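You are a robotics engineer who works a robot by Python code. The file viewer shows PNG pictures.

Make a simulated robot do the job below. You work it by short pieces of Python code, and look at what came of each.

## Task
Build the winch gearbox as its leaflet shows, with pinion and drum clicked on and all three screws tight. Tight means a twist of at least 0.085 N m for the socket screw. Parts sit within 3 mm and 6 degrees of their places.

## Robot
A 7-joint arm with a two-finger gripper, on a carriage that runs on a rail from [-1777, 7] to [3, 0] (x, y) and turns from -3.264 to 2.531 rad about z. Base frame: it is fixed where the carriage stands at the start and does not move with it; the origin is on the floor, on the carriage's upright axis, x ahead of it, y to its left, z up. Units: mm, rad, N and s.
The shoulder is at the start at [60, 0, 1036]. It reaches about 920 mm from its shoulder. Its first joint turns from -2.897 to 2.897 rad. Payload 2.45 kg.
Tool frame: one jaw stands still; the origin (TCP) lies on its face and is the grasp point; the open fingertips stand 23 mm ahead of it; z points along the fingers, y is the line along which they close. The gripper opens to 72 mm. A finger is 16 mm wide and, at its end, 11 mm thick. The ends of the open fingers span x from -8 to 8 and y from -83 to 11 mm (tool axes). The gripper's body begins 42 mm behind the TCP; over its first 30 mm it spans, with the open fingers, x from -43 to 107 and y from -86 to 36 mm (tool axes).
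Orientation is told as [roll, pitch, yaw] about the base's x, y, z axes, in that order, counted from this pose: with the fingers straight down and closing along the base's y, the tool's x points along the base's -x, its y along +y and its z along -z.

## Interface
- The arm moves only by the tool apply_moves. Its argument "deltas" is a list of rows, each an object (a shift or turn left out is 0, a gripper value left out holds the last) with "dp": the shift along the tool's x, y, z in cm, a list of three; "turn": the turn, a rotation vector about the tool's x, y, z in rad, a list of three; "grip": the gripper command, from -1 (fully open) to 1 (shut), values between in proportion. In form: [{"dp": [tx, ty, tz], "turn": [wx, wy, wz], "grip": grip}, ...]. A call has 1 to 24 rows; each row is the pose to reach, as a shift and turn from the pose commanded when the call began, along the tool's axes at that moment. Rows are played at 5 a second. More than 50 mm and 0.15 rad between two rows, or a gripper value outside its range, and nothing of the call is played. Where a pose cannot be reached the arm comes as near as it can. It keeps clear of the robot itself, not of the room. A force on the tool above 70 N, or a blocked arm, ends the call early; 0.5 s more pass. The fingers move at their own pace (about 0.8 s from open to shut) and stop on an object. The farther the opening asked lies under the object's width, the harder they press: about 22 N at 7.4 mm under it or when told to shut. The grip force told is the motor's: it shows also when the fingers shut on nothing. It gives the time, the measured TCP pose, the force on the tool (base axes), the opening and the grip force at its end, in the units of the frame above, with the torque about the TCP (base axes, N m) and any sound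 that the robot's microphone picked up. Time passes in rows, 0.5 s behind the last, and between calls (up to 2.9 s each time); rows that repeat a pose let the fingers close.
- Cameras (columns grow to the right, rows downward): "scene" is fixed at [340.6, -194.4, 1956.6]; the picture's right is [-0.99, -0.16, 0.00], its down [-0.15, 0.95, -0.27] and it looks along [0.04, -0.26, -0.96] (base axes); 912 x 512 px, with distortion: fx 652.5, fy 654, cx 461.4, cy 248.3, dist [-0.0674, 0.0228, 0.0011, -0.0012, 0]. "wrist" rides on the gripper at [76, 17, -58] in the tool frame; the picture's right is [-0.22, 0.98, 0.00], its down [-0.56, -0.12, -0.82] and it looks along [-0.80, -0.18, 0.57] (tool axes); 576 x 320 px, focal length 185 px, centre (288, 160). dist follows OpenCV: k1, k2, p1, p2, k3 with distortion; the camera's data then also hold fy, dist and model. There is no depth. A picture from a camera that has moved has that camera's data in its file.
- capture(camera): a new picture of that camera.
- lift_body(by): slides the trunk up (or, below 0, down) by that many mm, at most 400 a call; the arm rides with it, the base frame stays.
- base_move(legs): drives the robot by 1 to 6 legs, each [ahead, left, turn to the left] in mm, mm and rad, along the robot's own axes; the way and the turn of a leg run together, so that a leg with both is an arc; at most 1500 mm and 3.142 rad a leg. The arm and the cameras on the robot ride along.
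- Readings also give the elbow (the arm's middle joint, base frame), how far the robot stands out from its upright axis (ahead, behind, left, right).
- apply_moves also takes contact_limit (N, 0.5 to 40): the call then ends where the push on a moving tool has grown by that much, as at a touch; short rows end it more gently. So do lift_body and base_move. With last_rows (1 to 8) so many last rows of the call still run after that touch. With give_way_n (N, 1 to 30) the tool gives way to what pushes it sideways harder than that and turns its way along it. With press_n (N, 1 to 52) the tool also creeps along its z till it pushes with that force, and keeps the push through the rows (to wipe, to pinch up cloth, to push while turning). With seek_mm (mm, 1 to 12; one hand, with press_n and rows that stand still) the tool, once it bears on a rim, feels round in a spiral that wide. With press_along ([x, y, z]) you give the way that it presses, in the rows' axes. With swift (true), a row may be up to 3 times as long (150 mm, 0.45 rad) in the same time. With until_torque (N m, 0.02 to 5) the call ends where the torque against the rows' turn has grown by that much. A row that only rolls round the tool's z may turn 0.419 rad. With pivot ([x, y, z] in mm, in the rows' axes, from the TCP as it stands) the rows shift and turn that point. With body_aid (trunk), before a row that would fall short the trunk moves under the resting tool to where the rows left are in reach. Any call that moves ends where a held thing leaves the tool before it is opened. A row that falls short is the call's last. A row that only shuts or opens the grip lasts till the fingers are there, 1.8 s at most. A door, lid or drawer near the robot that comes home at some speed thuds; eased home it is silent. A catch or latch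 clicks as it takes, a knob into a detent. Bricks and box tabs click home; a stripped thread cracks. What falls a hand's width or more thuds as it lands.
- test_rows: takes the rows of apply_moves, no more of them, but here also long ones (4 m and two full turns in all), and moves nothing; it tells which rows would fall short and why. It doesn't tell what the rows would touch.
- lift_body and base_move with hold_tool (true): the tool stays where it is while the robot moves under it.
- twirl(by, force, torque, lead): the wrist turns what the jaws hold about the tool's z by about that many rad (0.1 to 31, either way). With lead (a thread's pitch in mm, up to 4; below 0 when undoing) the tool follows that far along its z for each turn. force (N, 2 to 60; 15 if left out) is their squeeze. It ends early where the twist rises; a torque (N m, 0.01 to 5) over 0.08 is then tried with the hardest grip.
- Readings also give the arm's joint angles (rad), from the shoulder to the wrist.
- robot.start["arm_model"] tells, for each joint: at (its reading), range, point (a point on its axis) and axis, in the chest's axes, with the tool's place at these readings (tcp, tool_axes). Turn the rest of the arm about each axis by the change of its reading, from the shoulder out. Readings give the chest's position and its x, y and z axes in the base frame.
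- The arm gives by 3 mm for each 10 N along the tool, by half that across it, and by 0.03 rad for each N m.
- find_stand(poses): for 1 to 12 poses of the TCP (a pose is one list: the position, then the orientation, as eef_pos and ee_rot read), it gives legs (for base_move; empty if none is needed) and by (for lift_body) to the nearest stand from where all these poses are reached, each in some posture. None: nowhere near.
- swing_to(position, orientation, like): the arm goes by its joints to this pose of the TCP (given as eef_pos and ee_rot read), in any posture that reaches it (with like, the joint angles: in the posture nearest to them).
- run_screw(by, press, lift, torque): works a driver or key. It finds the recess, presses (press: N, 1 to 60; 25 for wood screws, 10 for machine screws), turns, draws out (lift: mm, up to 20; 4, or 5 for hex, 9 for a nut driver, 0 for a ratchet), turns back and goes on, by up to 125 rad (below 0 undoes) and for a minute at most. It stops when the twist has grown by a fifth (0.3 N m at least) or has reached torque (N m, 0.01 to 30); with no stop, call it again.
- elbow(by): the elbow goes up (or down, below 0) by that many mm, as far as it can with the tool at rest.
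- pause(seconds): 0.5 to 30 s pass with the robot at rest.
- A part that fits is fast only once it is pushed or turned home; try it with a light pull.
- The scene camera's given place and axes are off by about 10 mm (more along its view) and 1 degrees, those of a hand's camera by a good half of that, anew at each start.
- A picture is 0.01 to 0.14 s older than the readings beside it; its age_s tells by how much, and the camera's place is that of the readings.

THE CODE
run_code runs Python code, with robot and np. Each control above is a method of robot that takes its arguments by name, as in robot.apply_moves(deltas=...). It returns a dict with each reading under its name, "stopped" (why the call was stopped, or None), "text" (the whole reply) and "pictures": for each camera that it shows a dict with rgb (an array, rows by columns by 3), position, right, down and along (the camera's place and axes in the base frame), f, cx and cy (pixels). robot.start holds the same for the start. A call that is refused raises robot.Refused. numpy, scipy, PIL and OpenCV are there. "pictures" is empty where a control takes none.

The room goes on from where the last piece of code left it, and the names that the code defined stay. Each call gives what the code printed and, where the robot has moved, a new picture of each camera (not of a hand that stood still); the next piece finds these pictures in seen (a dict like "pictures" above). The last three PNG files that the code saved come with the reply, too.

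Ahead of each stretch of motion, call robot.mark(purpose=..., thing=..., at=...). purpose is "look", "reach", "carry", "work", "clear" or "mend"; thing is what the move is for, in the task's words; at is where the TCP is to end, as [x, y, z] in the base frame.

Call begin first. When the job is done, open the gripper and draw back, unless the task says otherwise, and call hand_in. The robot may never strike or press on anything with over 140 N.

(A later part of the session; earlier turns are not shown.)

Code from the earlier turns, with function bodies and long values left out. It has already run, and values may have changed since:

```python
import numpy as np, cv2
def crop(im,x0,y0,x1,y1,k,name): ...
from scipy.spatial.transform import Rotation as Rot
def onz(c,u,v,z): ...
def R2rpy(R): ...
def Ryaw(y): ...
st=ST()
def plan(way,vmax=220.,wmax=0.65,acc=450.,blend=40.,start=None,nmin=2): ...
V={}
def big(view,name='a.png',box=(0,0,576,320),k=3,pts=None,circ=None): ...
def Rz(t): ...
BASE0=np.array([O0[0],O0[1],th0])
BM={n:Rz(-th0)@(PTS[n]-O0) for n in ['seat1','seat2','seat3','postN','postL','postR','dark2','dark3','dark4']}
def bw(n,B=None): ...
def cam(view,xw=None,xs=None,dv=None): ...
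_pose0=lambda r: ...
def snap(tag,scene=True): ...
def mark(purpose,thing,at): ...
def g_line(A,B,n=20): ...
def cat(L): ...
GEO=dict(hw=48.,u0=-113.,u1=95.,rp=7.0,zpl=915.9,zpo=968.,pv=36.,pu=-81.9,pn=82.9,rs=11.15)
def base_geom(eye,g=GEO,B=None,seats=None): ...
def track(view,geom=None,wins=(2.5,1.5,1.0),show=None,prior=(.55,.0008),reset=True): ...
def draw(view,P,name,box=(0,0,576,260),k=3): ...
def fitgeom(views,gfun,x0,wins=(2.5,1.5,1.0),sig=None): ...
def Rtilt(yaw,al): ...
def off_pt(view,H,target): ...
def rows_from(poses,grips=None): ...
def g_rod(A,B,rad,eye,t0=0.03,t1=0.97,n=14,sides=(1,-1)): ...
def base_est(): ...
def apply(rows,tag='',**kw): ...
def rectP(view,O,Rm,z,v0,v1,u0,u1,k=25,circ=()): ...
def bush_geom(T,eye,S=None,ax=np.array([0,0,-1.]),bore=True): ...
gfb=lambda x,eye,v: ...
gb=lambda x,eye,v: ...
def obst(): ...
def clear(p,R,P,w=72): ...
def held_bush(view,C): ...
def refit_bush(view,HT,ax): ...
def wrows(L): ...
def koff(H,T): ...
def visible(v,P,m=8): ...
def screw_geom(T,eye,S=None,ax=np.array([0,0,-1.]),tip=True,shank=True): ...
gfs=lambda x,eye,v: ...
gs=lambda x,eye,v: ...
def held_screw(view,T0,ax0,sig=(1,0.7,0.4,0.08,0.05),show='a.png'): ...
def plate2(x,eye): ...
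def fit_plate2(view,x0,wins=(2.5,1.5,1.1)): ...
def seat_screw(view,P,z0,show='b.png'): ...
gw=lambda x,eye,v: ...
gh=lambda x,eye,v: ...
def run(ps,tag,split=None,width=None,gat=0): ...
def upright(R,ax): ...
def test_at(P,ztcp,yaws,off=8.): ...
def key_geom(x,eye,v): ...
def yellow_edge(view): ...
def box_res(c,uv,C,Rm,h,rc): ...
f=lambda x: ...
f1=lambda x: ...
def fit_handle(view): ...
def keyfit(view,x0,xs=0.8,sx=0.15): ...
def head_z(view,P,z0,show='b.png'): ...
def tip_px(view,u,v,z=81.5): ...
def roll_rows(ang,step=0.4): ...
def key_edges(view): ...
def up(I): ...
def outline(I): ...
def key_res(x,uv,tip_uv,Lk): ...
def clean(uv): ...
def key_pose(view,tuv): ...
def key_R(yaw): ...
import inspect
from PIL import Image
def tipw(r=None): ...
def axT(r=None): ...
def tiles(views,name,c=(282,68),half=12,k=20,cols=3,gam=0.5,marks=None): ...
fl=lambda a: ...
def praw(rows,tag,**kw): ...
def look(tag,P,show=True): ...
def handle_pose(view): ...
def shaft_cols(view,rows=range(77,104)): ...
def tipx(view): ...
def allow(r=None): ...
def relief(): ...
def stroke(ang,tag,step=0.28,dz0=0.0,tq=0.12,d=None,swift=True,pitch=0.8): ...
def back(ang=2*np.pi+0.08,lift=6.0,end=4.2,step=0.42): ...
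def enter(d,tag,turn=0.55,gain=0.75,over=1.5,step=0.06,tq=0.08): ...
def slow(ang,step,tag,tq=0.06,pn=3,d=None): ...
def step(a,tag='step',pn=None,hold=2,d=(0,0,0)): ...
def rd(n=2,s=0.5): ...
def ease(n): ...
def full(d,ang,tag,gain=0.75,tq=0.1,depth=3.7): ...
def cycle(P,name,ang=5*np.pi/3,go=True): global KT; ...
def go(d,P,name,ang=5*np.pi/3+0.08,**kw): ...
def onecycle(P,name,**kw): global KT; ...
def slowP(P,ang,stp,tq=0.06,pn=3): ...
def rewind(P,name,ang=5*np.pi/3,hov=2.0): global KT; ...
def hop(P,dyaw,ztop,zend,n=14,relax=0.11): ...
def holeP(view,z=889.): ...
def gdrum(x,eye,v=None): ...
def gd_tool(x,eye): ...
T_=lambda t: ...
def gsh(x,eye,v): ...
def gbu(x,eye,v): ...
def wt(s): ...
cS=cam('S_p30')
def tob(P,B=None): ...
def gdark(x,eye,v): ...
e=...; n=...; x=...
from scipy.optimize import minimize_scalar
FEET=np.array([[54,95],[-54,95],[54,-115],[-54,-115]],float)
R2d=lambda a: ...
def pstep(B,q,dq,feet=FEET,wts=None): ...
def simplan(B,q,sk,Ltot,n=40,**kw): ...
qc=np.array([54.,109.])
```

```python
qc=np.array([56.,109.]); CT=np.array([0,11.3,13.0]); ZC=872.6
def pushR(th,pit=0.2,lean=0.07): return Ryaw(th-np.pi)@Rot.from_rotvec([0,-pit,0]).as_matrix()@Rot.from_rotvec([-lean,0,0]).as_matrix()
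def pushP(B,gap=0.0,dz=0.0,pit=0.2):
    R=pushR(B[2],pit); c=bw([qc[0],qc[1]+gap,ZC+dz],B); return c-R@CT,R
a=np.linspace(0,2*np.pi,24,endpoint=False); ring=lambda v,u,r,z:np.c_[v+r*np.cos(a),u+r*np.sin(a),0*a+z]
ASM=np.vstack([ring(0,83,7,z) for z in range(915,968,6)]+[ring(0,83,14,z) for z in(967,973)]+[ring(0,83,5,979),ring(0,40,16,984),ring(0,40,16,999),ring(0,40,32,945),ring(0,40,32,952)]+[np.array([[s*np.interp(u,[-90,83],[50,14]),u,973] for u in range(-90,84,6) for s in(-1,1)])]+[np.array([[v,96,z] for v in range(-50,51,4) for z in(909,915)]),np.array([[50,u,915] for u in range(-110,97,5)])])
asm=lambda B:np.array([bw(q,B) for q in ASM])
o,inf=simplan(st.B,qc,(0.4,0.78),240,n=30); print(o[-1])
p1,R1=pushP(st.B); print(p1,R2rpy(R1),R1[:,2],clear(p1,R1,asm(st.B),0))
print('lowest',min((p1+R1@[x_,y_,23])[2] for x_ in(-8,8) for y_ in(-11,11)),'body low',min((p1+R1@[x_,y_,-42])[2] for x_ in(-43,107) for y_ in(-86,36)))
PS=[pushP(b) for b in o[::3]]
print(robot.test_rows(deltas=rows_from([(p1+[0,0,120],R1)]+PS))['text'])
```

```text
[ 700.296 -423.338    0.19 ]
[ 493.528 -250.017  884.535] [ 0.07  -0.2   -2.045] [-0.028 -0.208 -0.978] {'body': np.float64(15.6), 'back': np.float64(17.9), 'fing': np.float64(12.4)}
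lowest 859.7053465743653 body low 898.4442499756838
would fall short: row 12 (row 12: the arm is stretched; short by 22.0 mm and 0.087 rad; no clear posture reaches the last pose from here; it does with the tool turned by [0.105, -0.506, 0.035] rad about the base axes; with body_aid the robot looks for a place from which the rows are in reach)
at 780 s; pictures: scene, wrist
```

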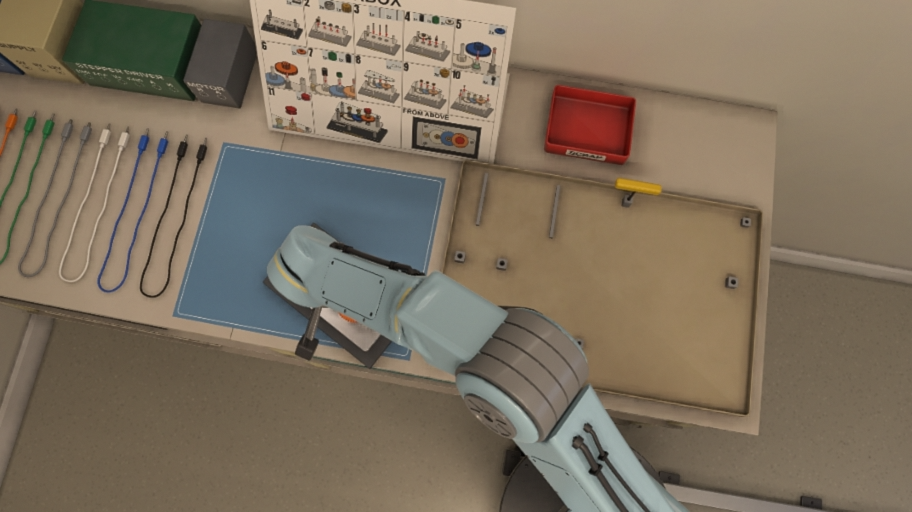

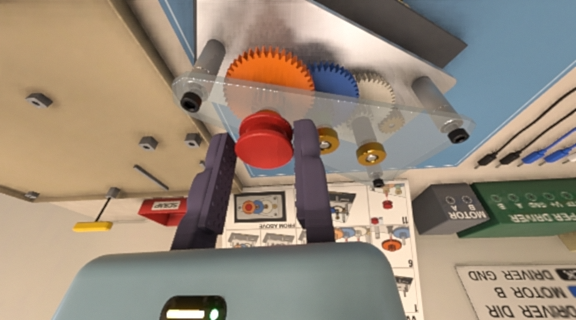

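```python
CT=np.array([0,11.0,15.2])
def pushR(th,pit=0.18,lean=0.05): return Ryaw(th-np.pi)@Rot.from_rotvec([0,-pit,0]).as_matrix()@Rot.from_rotvec([-lean,0,0]).as_matrix()
def pushP(B,gap=0.0,dz=0.0,pit=0.18):
    R=pushR(B[2],pit); c=bw([qc[0],qc[1]+gap,ZC+dz],B); return c-R@CT,R
p1,R1=pushP(st.B); print('lowest',min((p1+R1@[x_,y_,23])[2] for x_ in(-8,8) for y_ in(-11,11)),clear(p1,R1,asm(st.B),0))
for sk,Lt in [((0.4,0.78),216),((0.3,0.8),218),((0.25,0.9),215),((0.2,0.85),220)]:
    o,inf=simplan(st.B,qc,sk,Lt,n=30); pe=pushP(o[-1])[0]; print(sk,o[-1].round(2),np.linalg.norm(o[-1][:2]-BASE0[:2]).round(0),np.degrees(o[-1][2]-BASE0[2]).round(0),np.hypot(pe[0]-49,pe[1]+31).round(0),inf[:,0].max().round(0))
p,R=base_est(); pa,Ra=pushP(st.B,gap=26,dz=135); pb,Rb=pushP(st.B,gap=14,dz=40); pc,Rc=pushP(st.B,gap=9,dz=2.5)
way=[(p+[1,0,42],R),(pa+[0,0,10],Ra),(pb,Rb),(pc,Rc)]
ps=plan(way,start=(p,R),blend=18,vmax=190)
for q in ps: print(q[0].round(0),clear(q[0],q[1],asm(st.B),38 if q[0][0]>545 else 10))
```

```text
lowest 862.4215958965144 {'body': np.float64(15.8), 'back': np.float64(16.1), 'fing': np.float64(11.3)}
(0.4, 0.78) [ 690.43 -412.38    0.28] 19.0 18.0 709.0 16.0
(0.3, 0.8) [ 692.4  -413.47    0.28] 19.0 18.0 712.0 17.0
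(0.25, 0.9) [ 691.71 -398.2     0.28] 34.0 18.0 706.0 21.0
(0.2, 0.85) [ 694.42 -409.56    0.27] 23.0 18.0 713.0 19.0
[ 557. -339. 1016.] {'body': np.float64(59.2), 'back': np.float64(89.2), 'fing': np.float64(1.5)}
[ 557. -338. 1040.] {'body': np.float64(83.4), 'back': np.float64(113.4), 'fing': np.float64(18.5)}
[ 543. -322. 1047.] {'body': np.float64(89.7), 'back': np.float64(119.7), 'fing': np.float64(24.8)}
[ 526. -301. 1043.] {'body': np.float64(87.4), 'back': np.float64(117.4), 'fing': np.float64(23.9)}
[ 508. -281. 1039.] {'body': np.float64(86.5), 'back': np.float64(116.5), 'fing': np.float64(37.0)}
[ 490. -260. 1036.] {'body': np.float64(90.0), 'back': np.float64(119.3), 'fing': np.float64(50.7)}
[ 474. -242. 1029.] {'body': np.float64(98.3), 'back': np.float64(125.2), 'fing': np.float64(59.9)}
[ 474. -240.  997.] {'body': np.float64(75.3), 'back': np.float64(99.2), 'fing': np.float64(49.4)}
[ 478. -242.  960.] {'body': np.float64(42.3), 'back': np.float64(69.8), 'fing': np.float64(35.7)}
[ 482. -244.  924.] {'body': np.float64(16.0), 'back': np.float64(37.4), 'fing': np.float64(22.4)}
[ 485. -245.  898.] {'body': np.float64(17.0), 'back': np.float64(20.1), 'fing': np.float64(20.4)}
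[ 486. -246.  889.] {'body': np.float64(18.1), 'back': np.float64(19.1), 'fing': np.float64(19.8)}
at 780 s; pictures: none, as the robot has not moved
```

```python
ps[0]=(ps[0][0]+R@[0,1.2,0],ps[0][1]); ps=[(p+R@[0,1.3,0]+[0,0,1.5],R)]+ps
mark('reach','base',pc)
r=run(ps,'to base',width=3,gat=4); snap('u1'); track('u1',show='a.png')
print(tob(off_pt('u1',CT,np.zeros(3))),tob(koff(CT,np.zeros(3))))
big('u1','b.png',(0,0,576,320),2,pts=[bw('dark4'),bw('dark3'),bw([67.5,109,860.3]),bw([-67.5,109,860.3])])
```

```text
to base t=783.2 p=[485.4, -248.6, 887.8] rot=[0.052, -0.179, -2.043] F=[-0.6, -0.4, 0.0] T=[-0.01, -0.02, 0.02] w=3.1 g=0.2 stop=None 
track u1 [-0.4   0.17 -0.5 ] [-0.1  0.1 -0. ] n 68 med px 0.24
[ 54.325 118.639 872.641] [ 55.39  118.154 874.191]
at 783 s; pictures: scene, wrist, a.png, b.png
```

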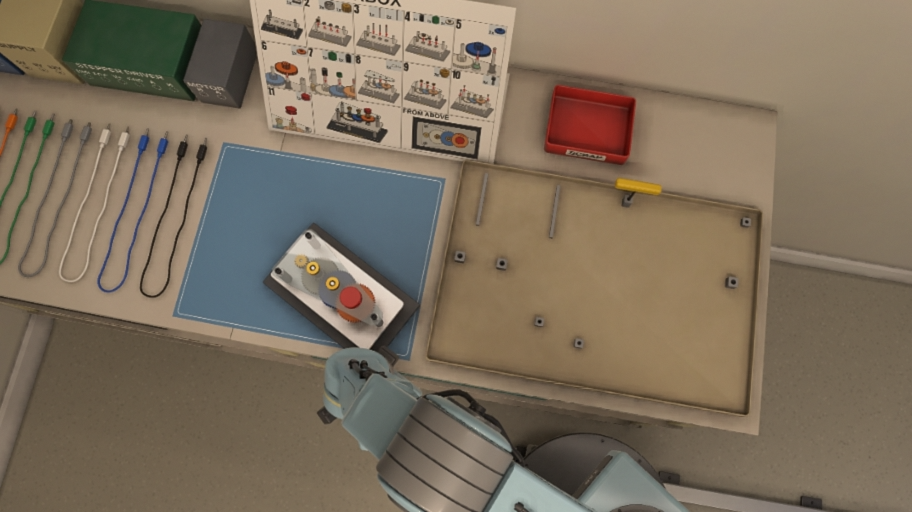

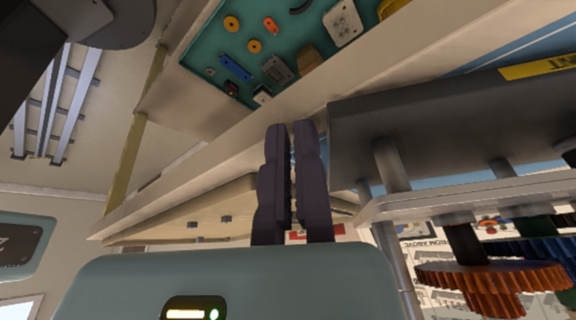

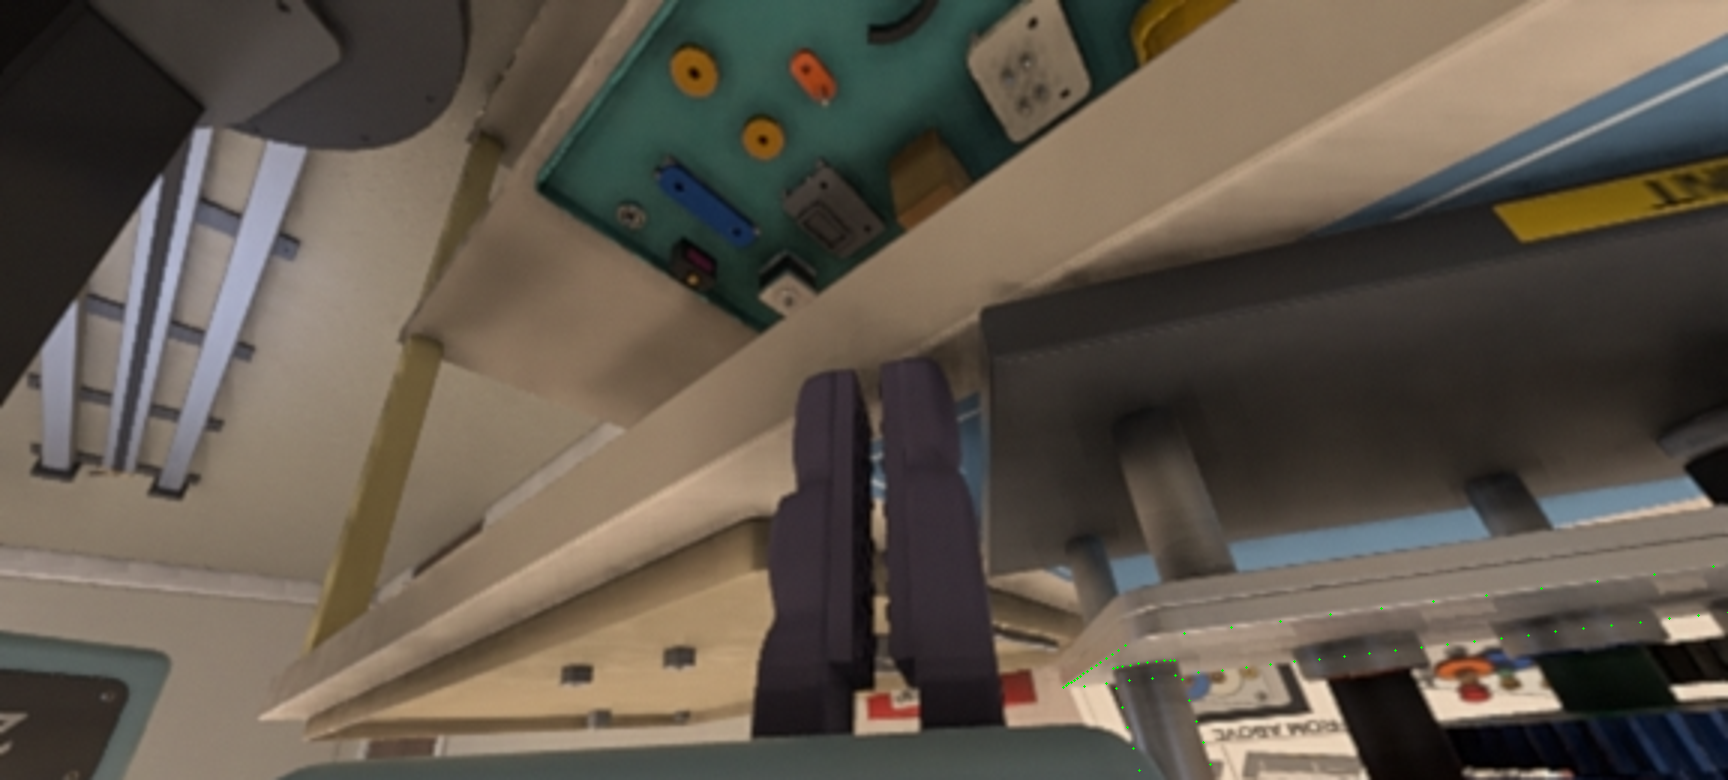

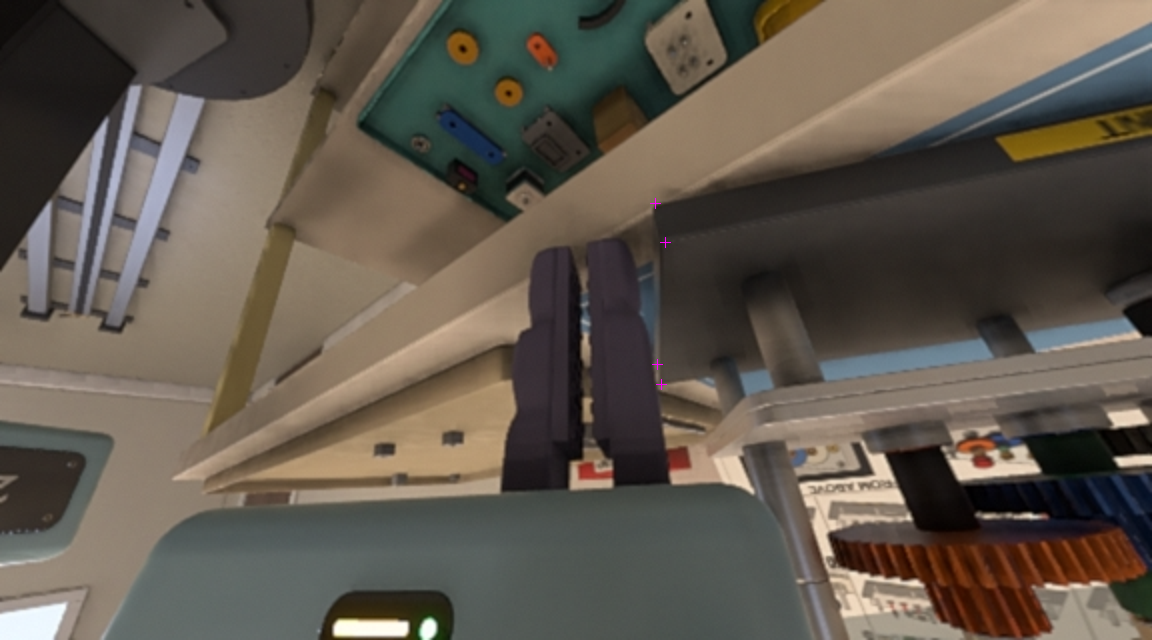

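```python
CORN=np.array([[67,109],[-67,109],[67,-129],[-67,-129]],float); MID=(CORN+FEET)/2
for ft,nm in [(FEET,'feet'),(CORN,'corners')]:
    o,inf=simplan(st.B,qc,(0.4,0.78),216,n=30,feet=ft); print(nm,o[10].round(2),o[-1].round(2),inf[:,0].max().round(0))
o,inf=simplan(st.B,qc,(0.42,0.8),216,n=30,feet=MID)
seg=o[:11]
ps=[pushP(seg[0],gap=4,dz=0.6),pushP(seg[0],gap=-1,dz=0)]+[pushP(b,gap=-3) for b in seg[1:]]
mark('work','base',pushP(o[-1])[0])
r=apply(rows_from(ps),'push',contact_limit=38); snap('u2'); print(seg[-1])
```

```text
feet [ 618.89 -375.4     0.84] [ 690.43 -412.38    0.28] 16.0
corners [ 622.25 -373.13    0.87] [ 702.66 -405.24    0.37] 19.0
push t=787.1 p=[566.2, -248.7, 887.4] rot=[0.037, -0.186, -2.299] F=[-12.9, 6.8, 2.8] T=[0.16, 0.29, -0.19] w=3.1 g=0.2 stop=None 
[ 620.437 -372.968    0.852]
at 787 s; pictures: scene, wrist
```

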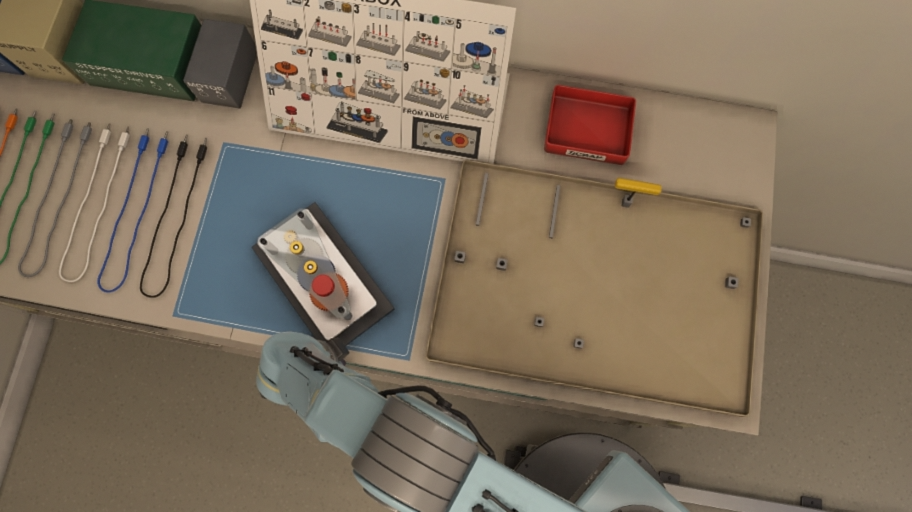

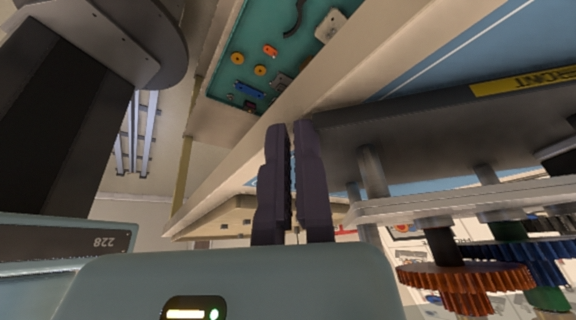

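```python
def gB(B,eye,v):
    w=lambda *q: bw(q,B); h,a_,b_,z=50,-112.4,96,915.; L=[]
    L+=[g_line(w(h,a_+7,z),w(h,b_-7,z),30),g_line(w(-h+7,b_,z),w(h-7,b_,z),16),g_line(w(67.4,-125,872.6),w(67.4,105,872.6),30)]
    if v[0]=='S': L+=[g_line(w(-h,a_+7,z),w(-h,b_-7,z),30),g_line(w(-h+7,a_,z),w(h-7,a_,z),16),g_line(w(-63,-129,872.6),w(63,-129,872.6),16),g_line(w(-63,109,872.6),w(63,109,872.6),16)]
    else: L+=[g_line(w(67.4,-125,860.3),w(67.4,105,860.3),30),g_rod(w(0,83.1,917),w(0,83.1,960),6.9,eye,0.05,0.95,8)]
    return cat(L)
def fitB(v,B0,wins=(5,3,1.5,1.0)):
    x,n,e=fitgeom([v],lambda x,eye,v:gB([x[0],x[1],x[2]/100],eye,v),[B0[0],B0[1],B0[2]*100],wins=wins); B=np.array([x[0],x[1],x[2]/100]); print(v,B.round(3),n,e); return B
print(fitB('S_u1',st.B))
Bs=fitB('S_u2',seg[-1]); Bw=fitB('u2',Bs,wins=(4,2.5,1.5,1.0))
draw('u2',gB(Bw,cam('u2')['position'],'u2')[0],'a.png',(240,40,576,320),4)
print(tob(off_pt('u2',CT,np.zeros(3)),Bw))
```

```text
S_u1 [ 574.001 -356.867    1.093] 145 0.13
[ 574.001 -356.867    1.093]
S_u2 [ 613.9   -376.303    0.833] 149 0.18
u2 [ 612.458 -379.731    0.817] 51 0.25
[ 61.784 112.158 873.512]
at 787 s; pictures: a.png
```

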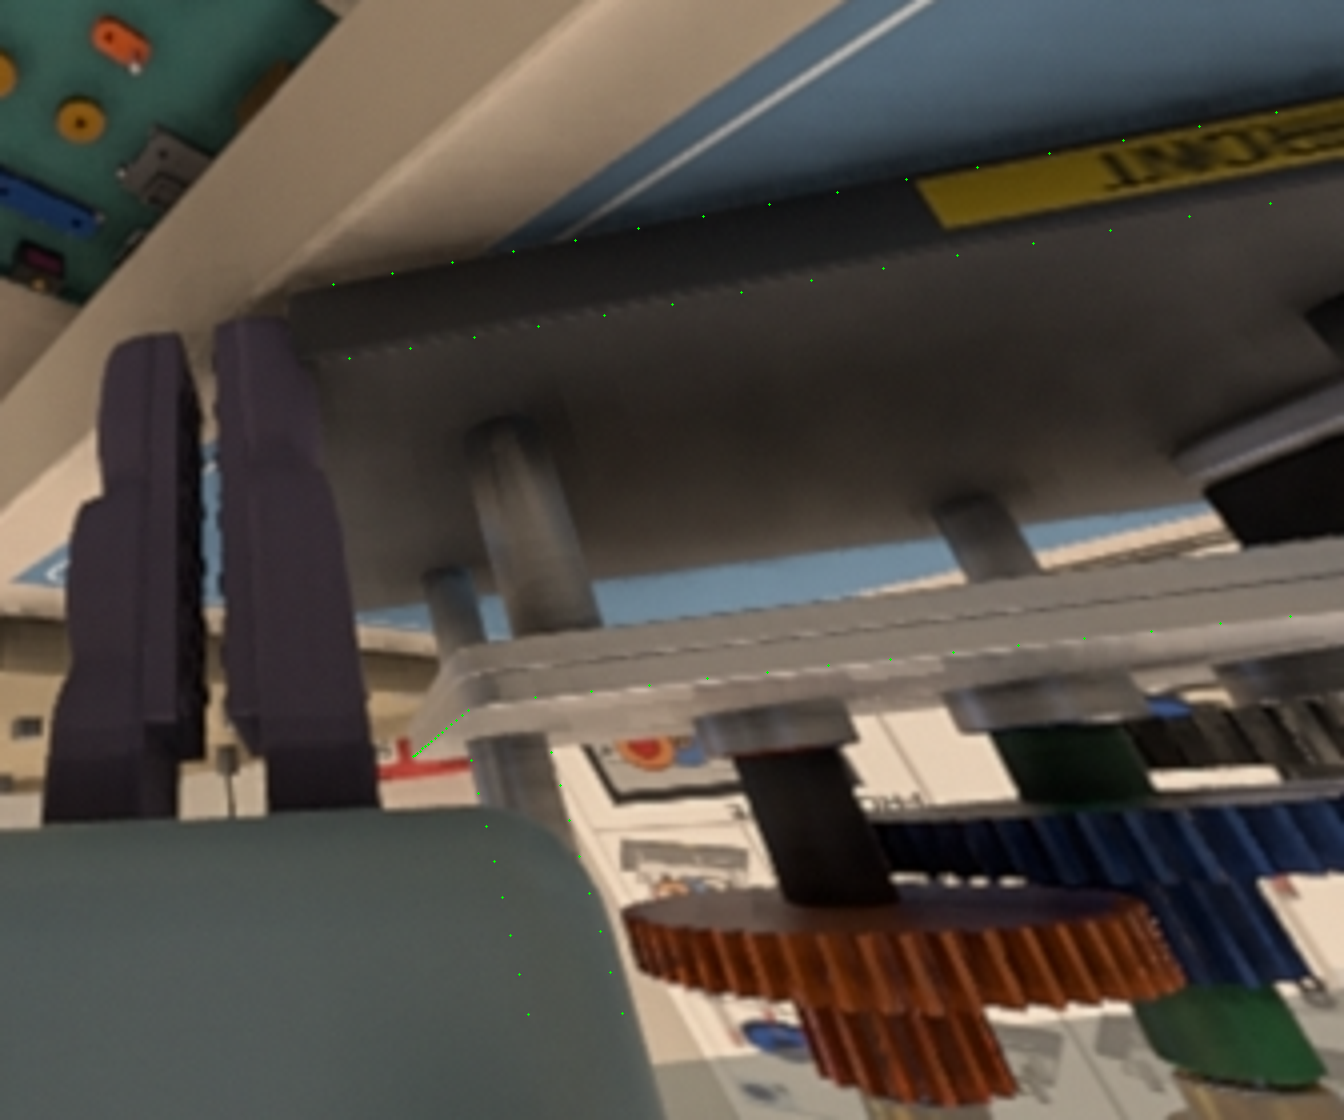

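```python
Bn=(Bs+Bw)/2+np.array([0.3,0,0.002]); qn=tob(off_pt('u2',CT,np.zeros(3)),Bn); print(Bn,qn,tob(koff(CT,np.zeros(3)),Bn))
qc=np.array([60.,109.])
for s in (0.35,0.45,0.55,0.62,0.7):
    for Lt in (150,170):
        o,inf=simplan(Bn,qc,(s,s),Lt,n=20); pe=pushP(o[-1])[0]
        rear=min(bw([v_,-129,0],o[-1])[1] for v_ in(-67,67))
        print(s,Lt,o[-1].round(2),'off',np.linalg.norm(o[-1][:2]-BASE0[:2]).round(0),np.degrees(o[-1][2]-BASE0[2]).round(0),'reach',np.hypot(pe[0]-49,pe[1]+31).round(0),'fang',inf[:,0].max().round(0),'rear y',round(rear))
```

```text
[ 613.479 -378.017    0.827] [ 60.955 111.122 873.512] [ 61.448 106.065 872.463]
0.35 150 [ 673.   -469.98    0.33] off 41.0 21.0 reach 712.0 fang -3.0 rear y -614
0.35 170 [ 677.46 -483.87    0.27] off 53.0 17.0 reach 731.0 fang -3.0 rear y -626
0.45 150 [ 676.18 -458.59    0.3 ] off 29.0 19.0 reach 714.0 fang 1.0 rear y -602
0.45 170 [ 681.25 -471.21    0.23] off 40.0 15.0 reach 733.0 fang 1.0 rear y -612
0.55 150 [ 679.47 -446.34    0.28] off 16.0 18.0 reach 715.0 fang 6.0 rear y -589
0.55 170 [ 685.28 -457.57    0.21] off 26.0 14.0 reach 735.0 fang 6.0 rear y -598
0.62 150 [ 681.62 -437.33    0.27] off 7.0 17.0 reach 716.0 fang 9.0 rear y -579
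0.62 170 [ 688.   -447.53    0.19] off 16.0 13.0 reach 735.0 fang 9.0 rear y -587
0.7 150 [ 683.79 -426.65    0.25] off 5.0 16.0 reach 715.0 fang 12.0 rear y -568
0.7 170 [ 690.8  -435.61    0.18] off 7.0 12.0 reach 735.0 fang 12.0 rear y -574
at 787 s; pictures: none, as the robot has not moved
```

```python
def pushseg(B,s,L,n,tag):
    o,inf=simplan(B,qc,(s,s),L,n=40); p,R=base_est(); c0=p+R@CT; ps=[]
    w=np.ones(n); w[0]=w[-1]=0.5; t=np.cumsum(w)/w.sum()
    for u in t:
        b=np.array([np.interp(u*40,np.arange(41),o[:,k]) for k in range(3)]); Rn=pushR(b[2])
        c=c0+bw([qc[0],qc[1],0],b)-bw([qc[0],qc[1],0],B); c[2]=c0[2]; ps.append((c-Rn@CT,Rn))
    r=apply(rows_from(ps),tag); return o[-1]
Be=pushseg(Bn,0.55,80,9,'push'); snap('u3'); print(Be)
Bs=fitB('S_u3',Be); Bw=fitB('u3',Bs,wins=(4,2.5,1.5,1.0)); Bn=(Bs+Bw)/2; print(tob(off_pt('u3',CT,np.zeros(3)),Bn))
```

```text
push t=789.5 p=[648.6, -268.4, 887.7] rot=[0.035, -0.179, -2.609] F=[-6.1, 15.6, 1.3] T=[0.31, 0.1, -0.16] w=3.1 g=0.0 stop=None 
[ 653.118 -410.719    0.535]
S_u3 [ 647.598 -405.443    0.503] 151 0.2
u3 [ 646.552 -406.801    0.504] 60 0.21
[ 65.093 109.943 873.207]
at 789 s; pictures: scene, wrist
```

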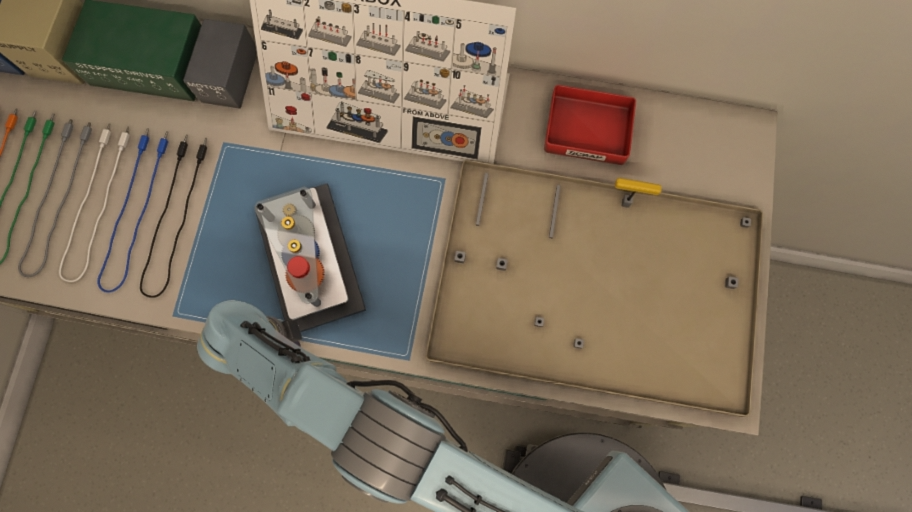

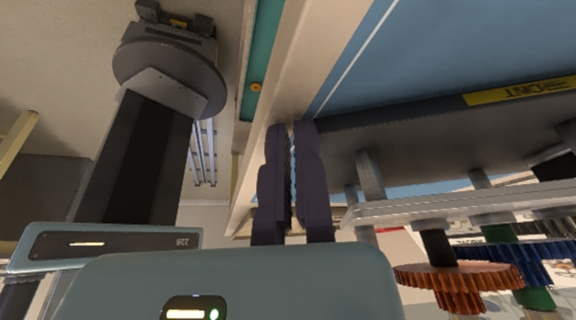

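```python
qc=np.array([64.,109.])
for s in (0.4,0.5,0.6):
    o,inf=simplan(Bn,qc,(s,s),74,n=20); pe=pushP(o[-1])[0]; print(s,o[-1].round(2),np.linalg.norm(o[-1][:2]-BASE0[:2]).round(0),np.degrees(o[-1][2]-BASE0[2]).round(0),np.hypot(pe[0]-49,pe[1]+31).round(0),inf[:,0].max().round(0))
Be=pushseg(Bn,0.48,74,9,'push'); snap('u4'); print(Be)
Bs=fitB('S_u4',Be,wins=(7,4,2,1.0)); Bw=fitB('u4',Bs,wins=(4,2.5,1.5,1.0)); Bn=(Bs+Bw)/2; print(tob(off_pt('u4',CT,np.zeros(3)),Bn),np.linalg.norm(Bn[:2]-BASE0[:2]),np.degrees(Bn[2]-BASE0[2]))
```

```text
0.4 [ 667.21 -453.49    0.25] 29.0 16.0 714.0 -1.0
0.5 [ 670.46 -447.92    0.24] 23.0 15.0 717.0 3.0
0.6 [ 673.6  -441.93    0.23] 16.0 15.0 718.0 8.0
push t=791.8 p=[702.2, -310.3, 889.2] rot=[0.032, -0.177, -2.883] F=[-4.0, 18.4, 3.6] T=[0.33, 0.12, -0.17] w=3.1 g=0.2 stop=None out of reach, approached as far as the arm can: row 8 (row 8: the arm is stretched; short by 3.0 mm and 0.0 rad)
[ 669.652 -449.248    0.238]
S_u4 [ 665.886 -442.187    0.236] 144 0.2
u4 [ 667.506 -442.181    0.242] 54 0.13
[ 64.319 109.858 874.753] 21.92605347651967 15.522979642330187
at 792 s; pictures: scene, wrist
```

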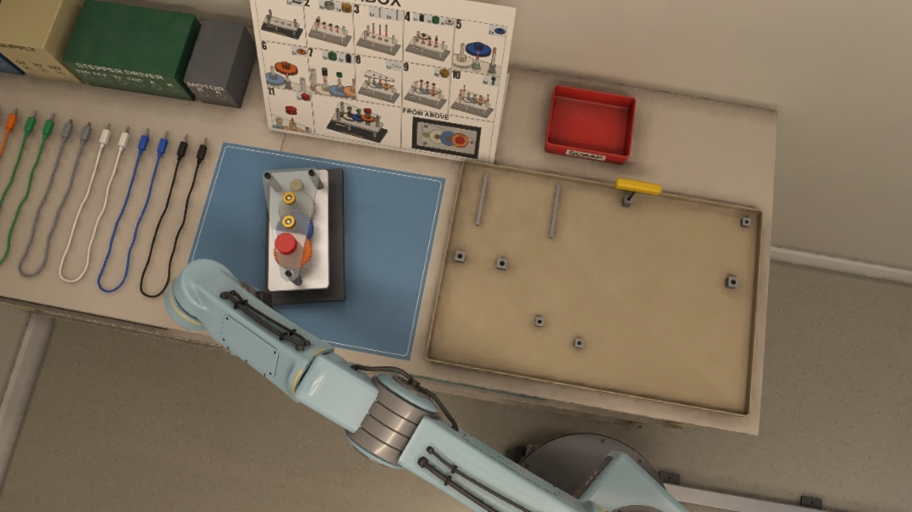

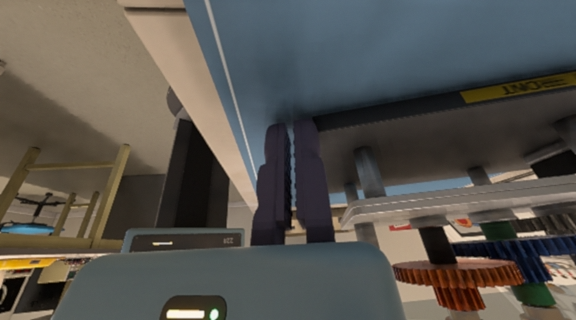

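```python
st.B=Bn.copy(); p,R=_pose0(st.r); ud=Rz(Bn[2])@[0,1,0]
way=[(p+ud*24+[-4,0,8],R),(p+ud*42+[-25,0,125],pushR(Bn[2]+0.15,0.08,0.0)),(np.array([610,-250,1075.]),Ryaw(-2.1))]
ps=plan(way,start=(p,R),blend=22,vmax=180)
cl=[clear(q[0],q[1],asm(Bn),72) for q in ps]; print([min(c.values()) for c in cl])
print(robot.test_rows(deltas=rows_from(ps))['text'])
if min(min(c.values()) for c in cl)>9:
    mark('clear','base',way[-1][0]); gr=[None]*len(ps); gr[5]=-1.0
    r=apply(rows_from(ps,gr),'away'); snap('z1')
    Bs=fitB('S_z1',Bn); print(np.linalg.norm(Bs[:2]-BASE0[:2]),np.degrees(Bs[2]-BASE0[2]))
    big('z1','a.png',(260,60,520,250),5); crop(V['z1']['s']['rgb'],230,140,390,320,6,'b.png')
```

```text
[np.float64(20.1), np.float64(27.0), np.float64(27.7), np.float64(49.2), np.float64(61.7), np.float64(68.9), np.float64(75.6), np.float64(84.4), np.float64(94.6), np.float64(105.8), np.float64(114.2), np.float64(117.1)]
every row is in reach
away t=795.0 p=[603.7, -246.7, 1076.4] rot=[0.0, 0.002, -2.075] F=[0.1, -0.1, -0.3] T=[0.01, 0.01, -0.04] w=72.1 g=0.0 stop=None 
S_z1 [ 665.871 -442.079    0.235] 150 0.22
22.594885233104268 15.28102521754379
at 795 s; pictures: scene, wrist, a.png, b.png
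```

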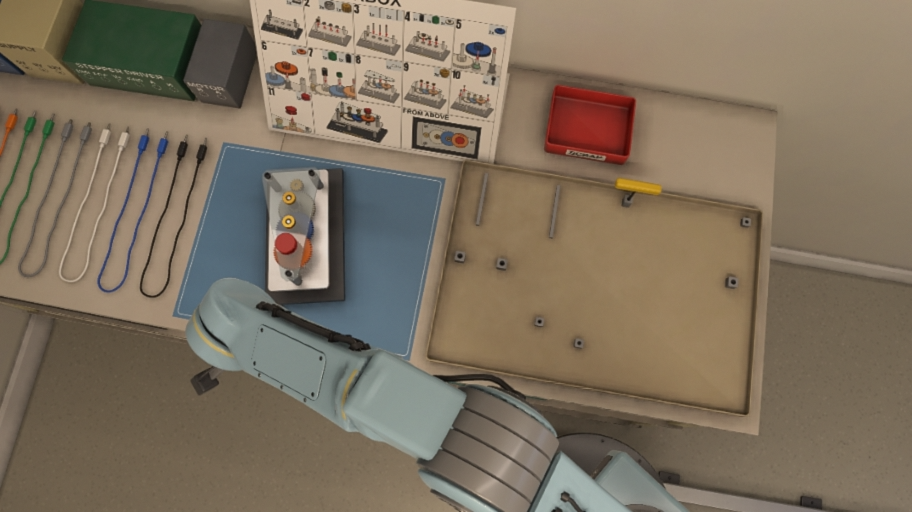

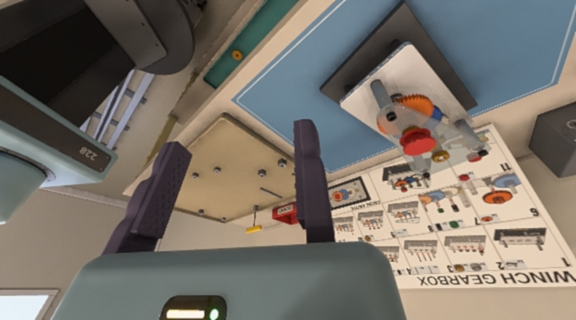

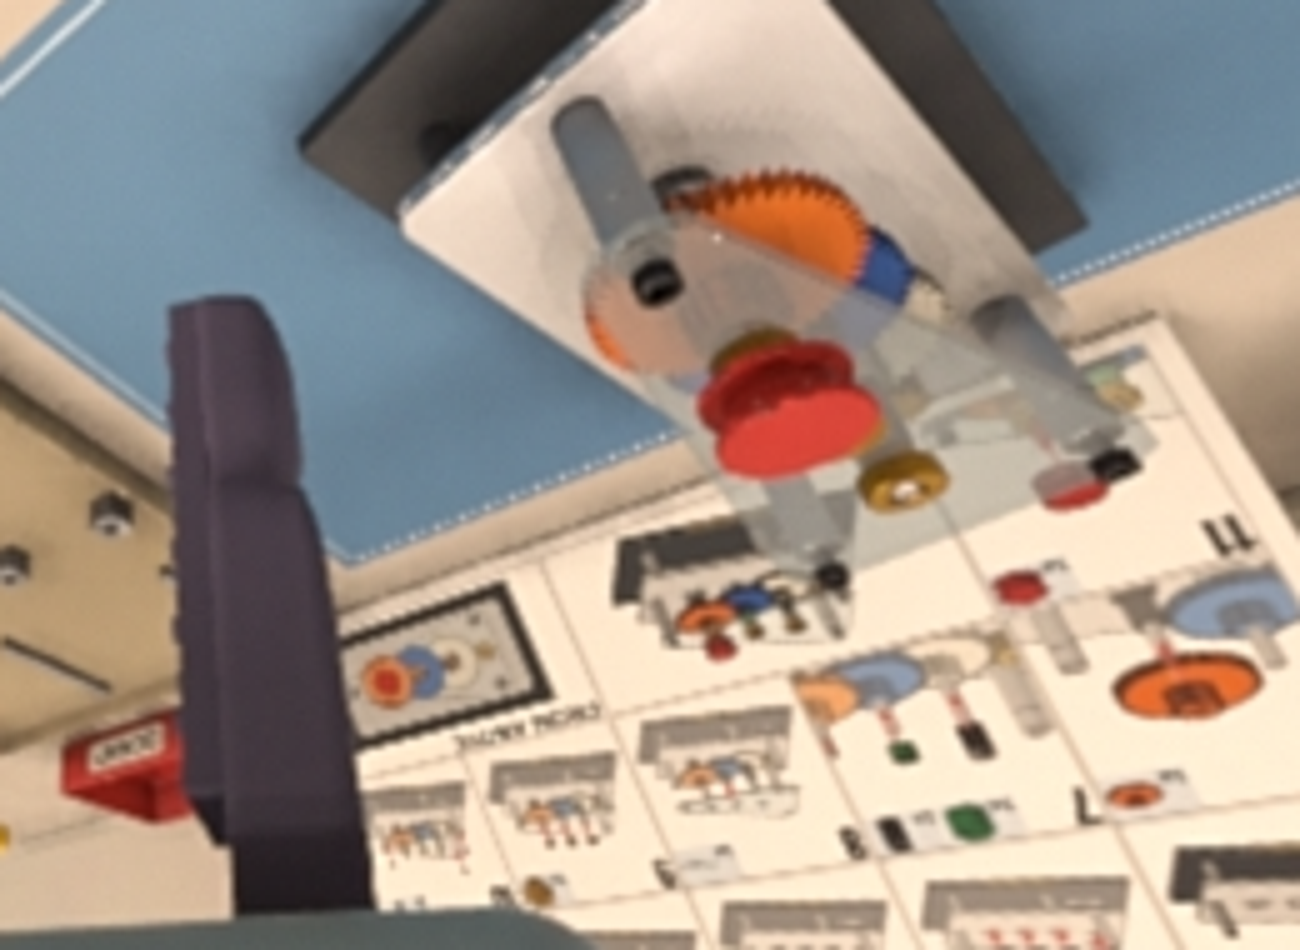

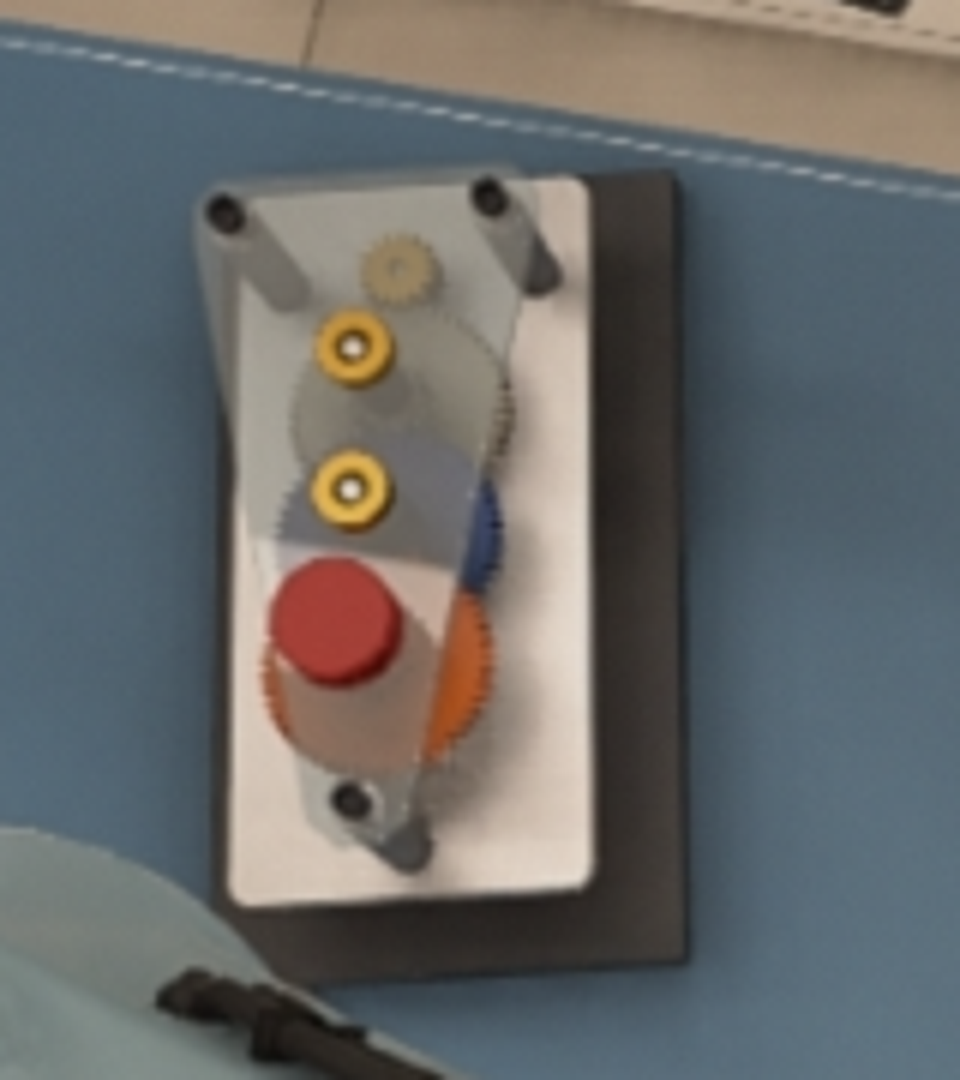

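```python
A0=robot.start['pictures']['scene']['rgb']; A1=V['z1']['s']['rgb']
Image.fromarray(np.vstack([A0[:440],A1[:440]])).resize((1368,1320),Image.BICUBIC).save('a.png')
track('z1'); c=bw([0,40,0])
x,n,e=fitgeom(['z1','S_z1'],gdrum,[c[0],c[1],998.5,15.6,983.5],sig=[3,3,2,0.1,2],wins=(3,1.5,1.0)); print(tob(x[:3]).round(1),x[4].round(1),n,e)
```

```text
track z1 [ 0.08 -0.13 -0.79] [0.4 0.1 0.6] n 231 med px 0.26
[ -0.2  38.6 998. ] 982.8 87 0.14
at 795 s; pictures: a.png
```

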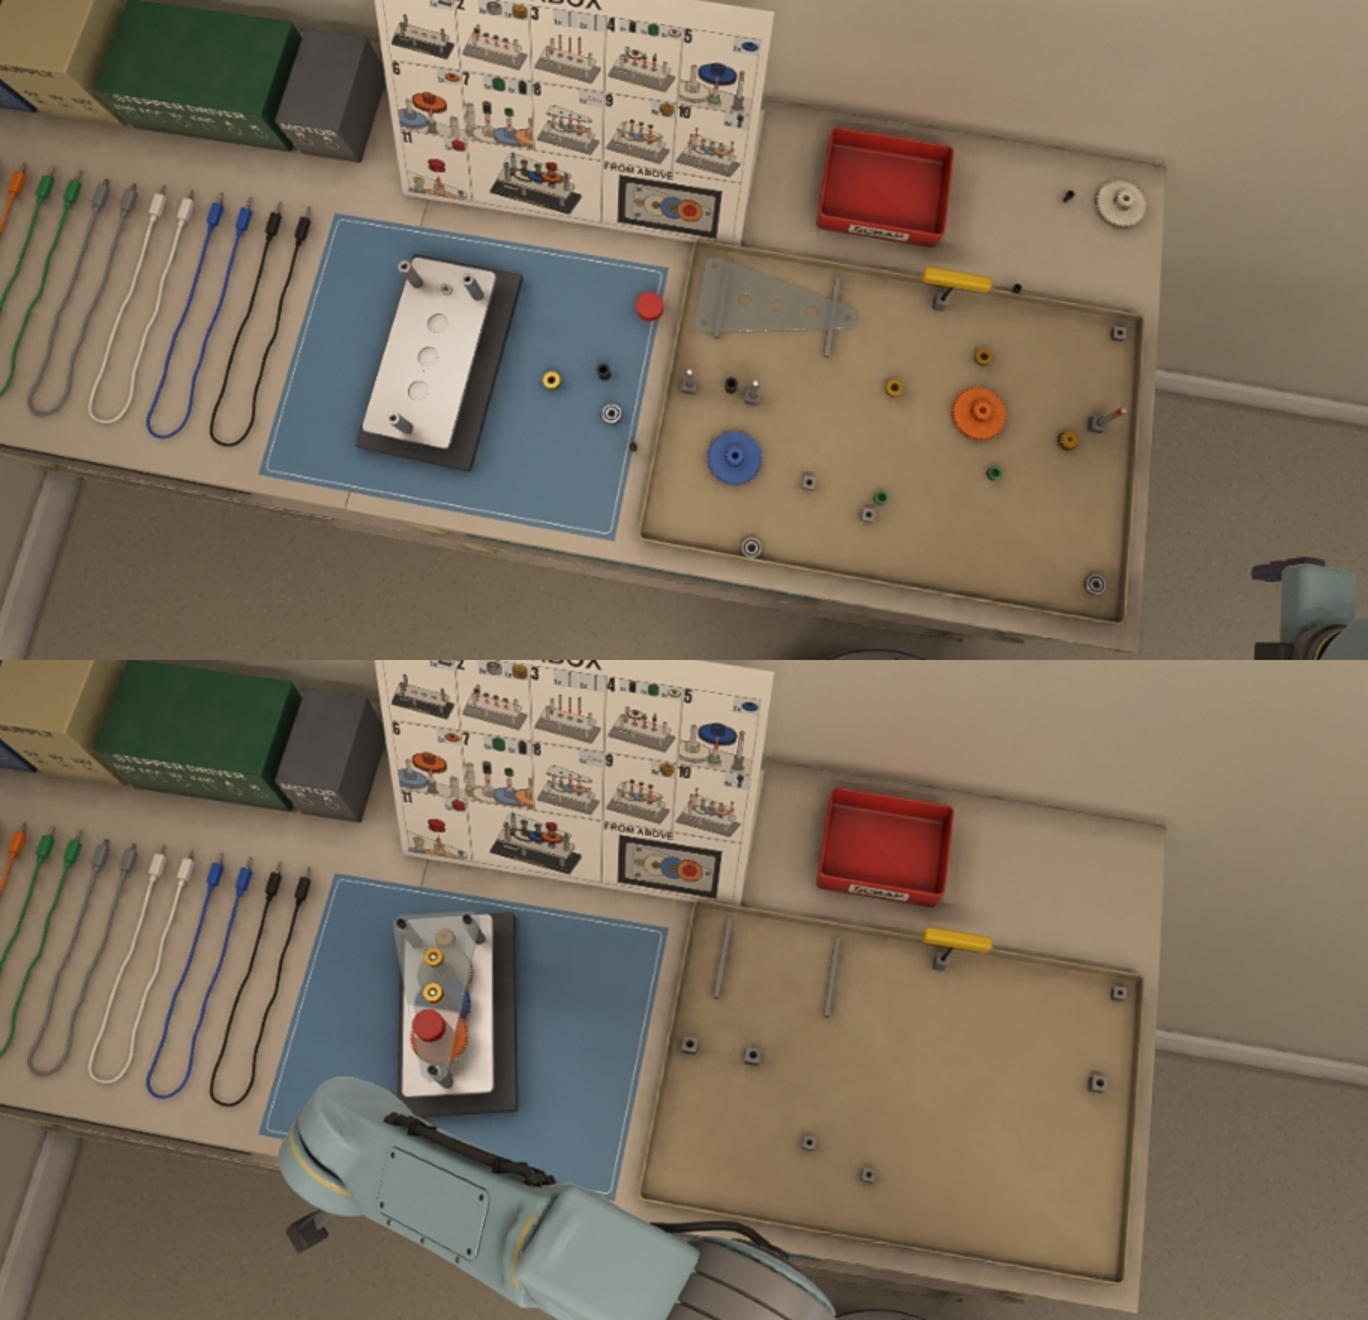

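Request:
hand_in()

```text
Handed in.
```

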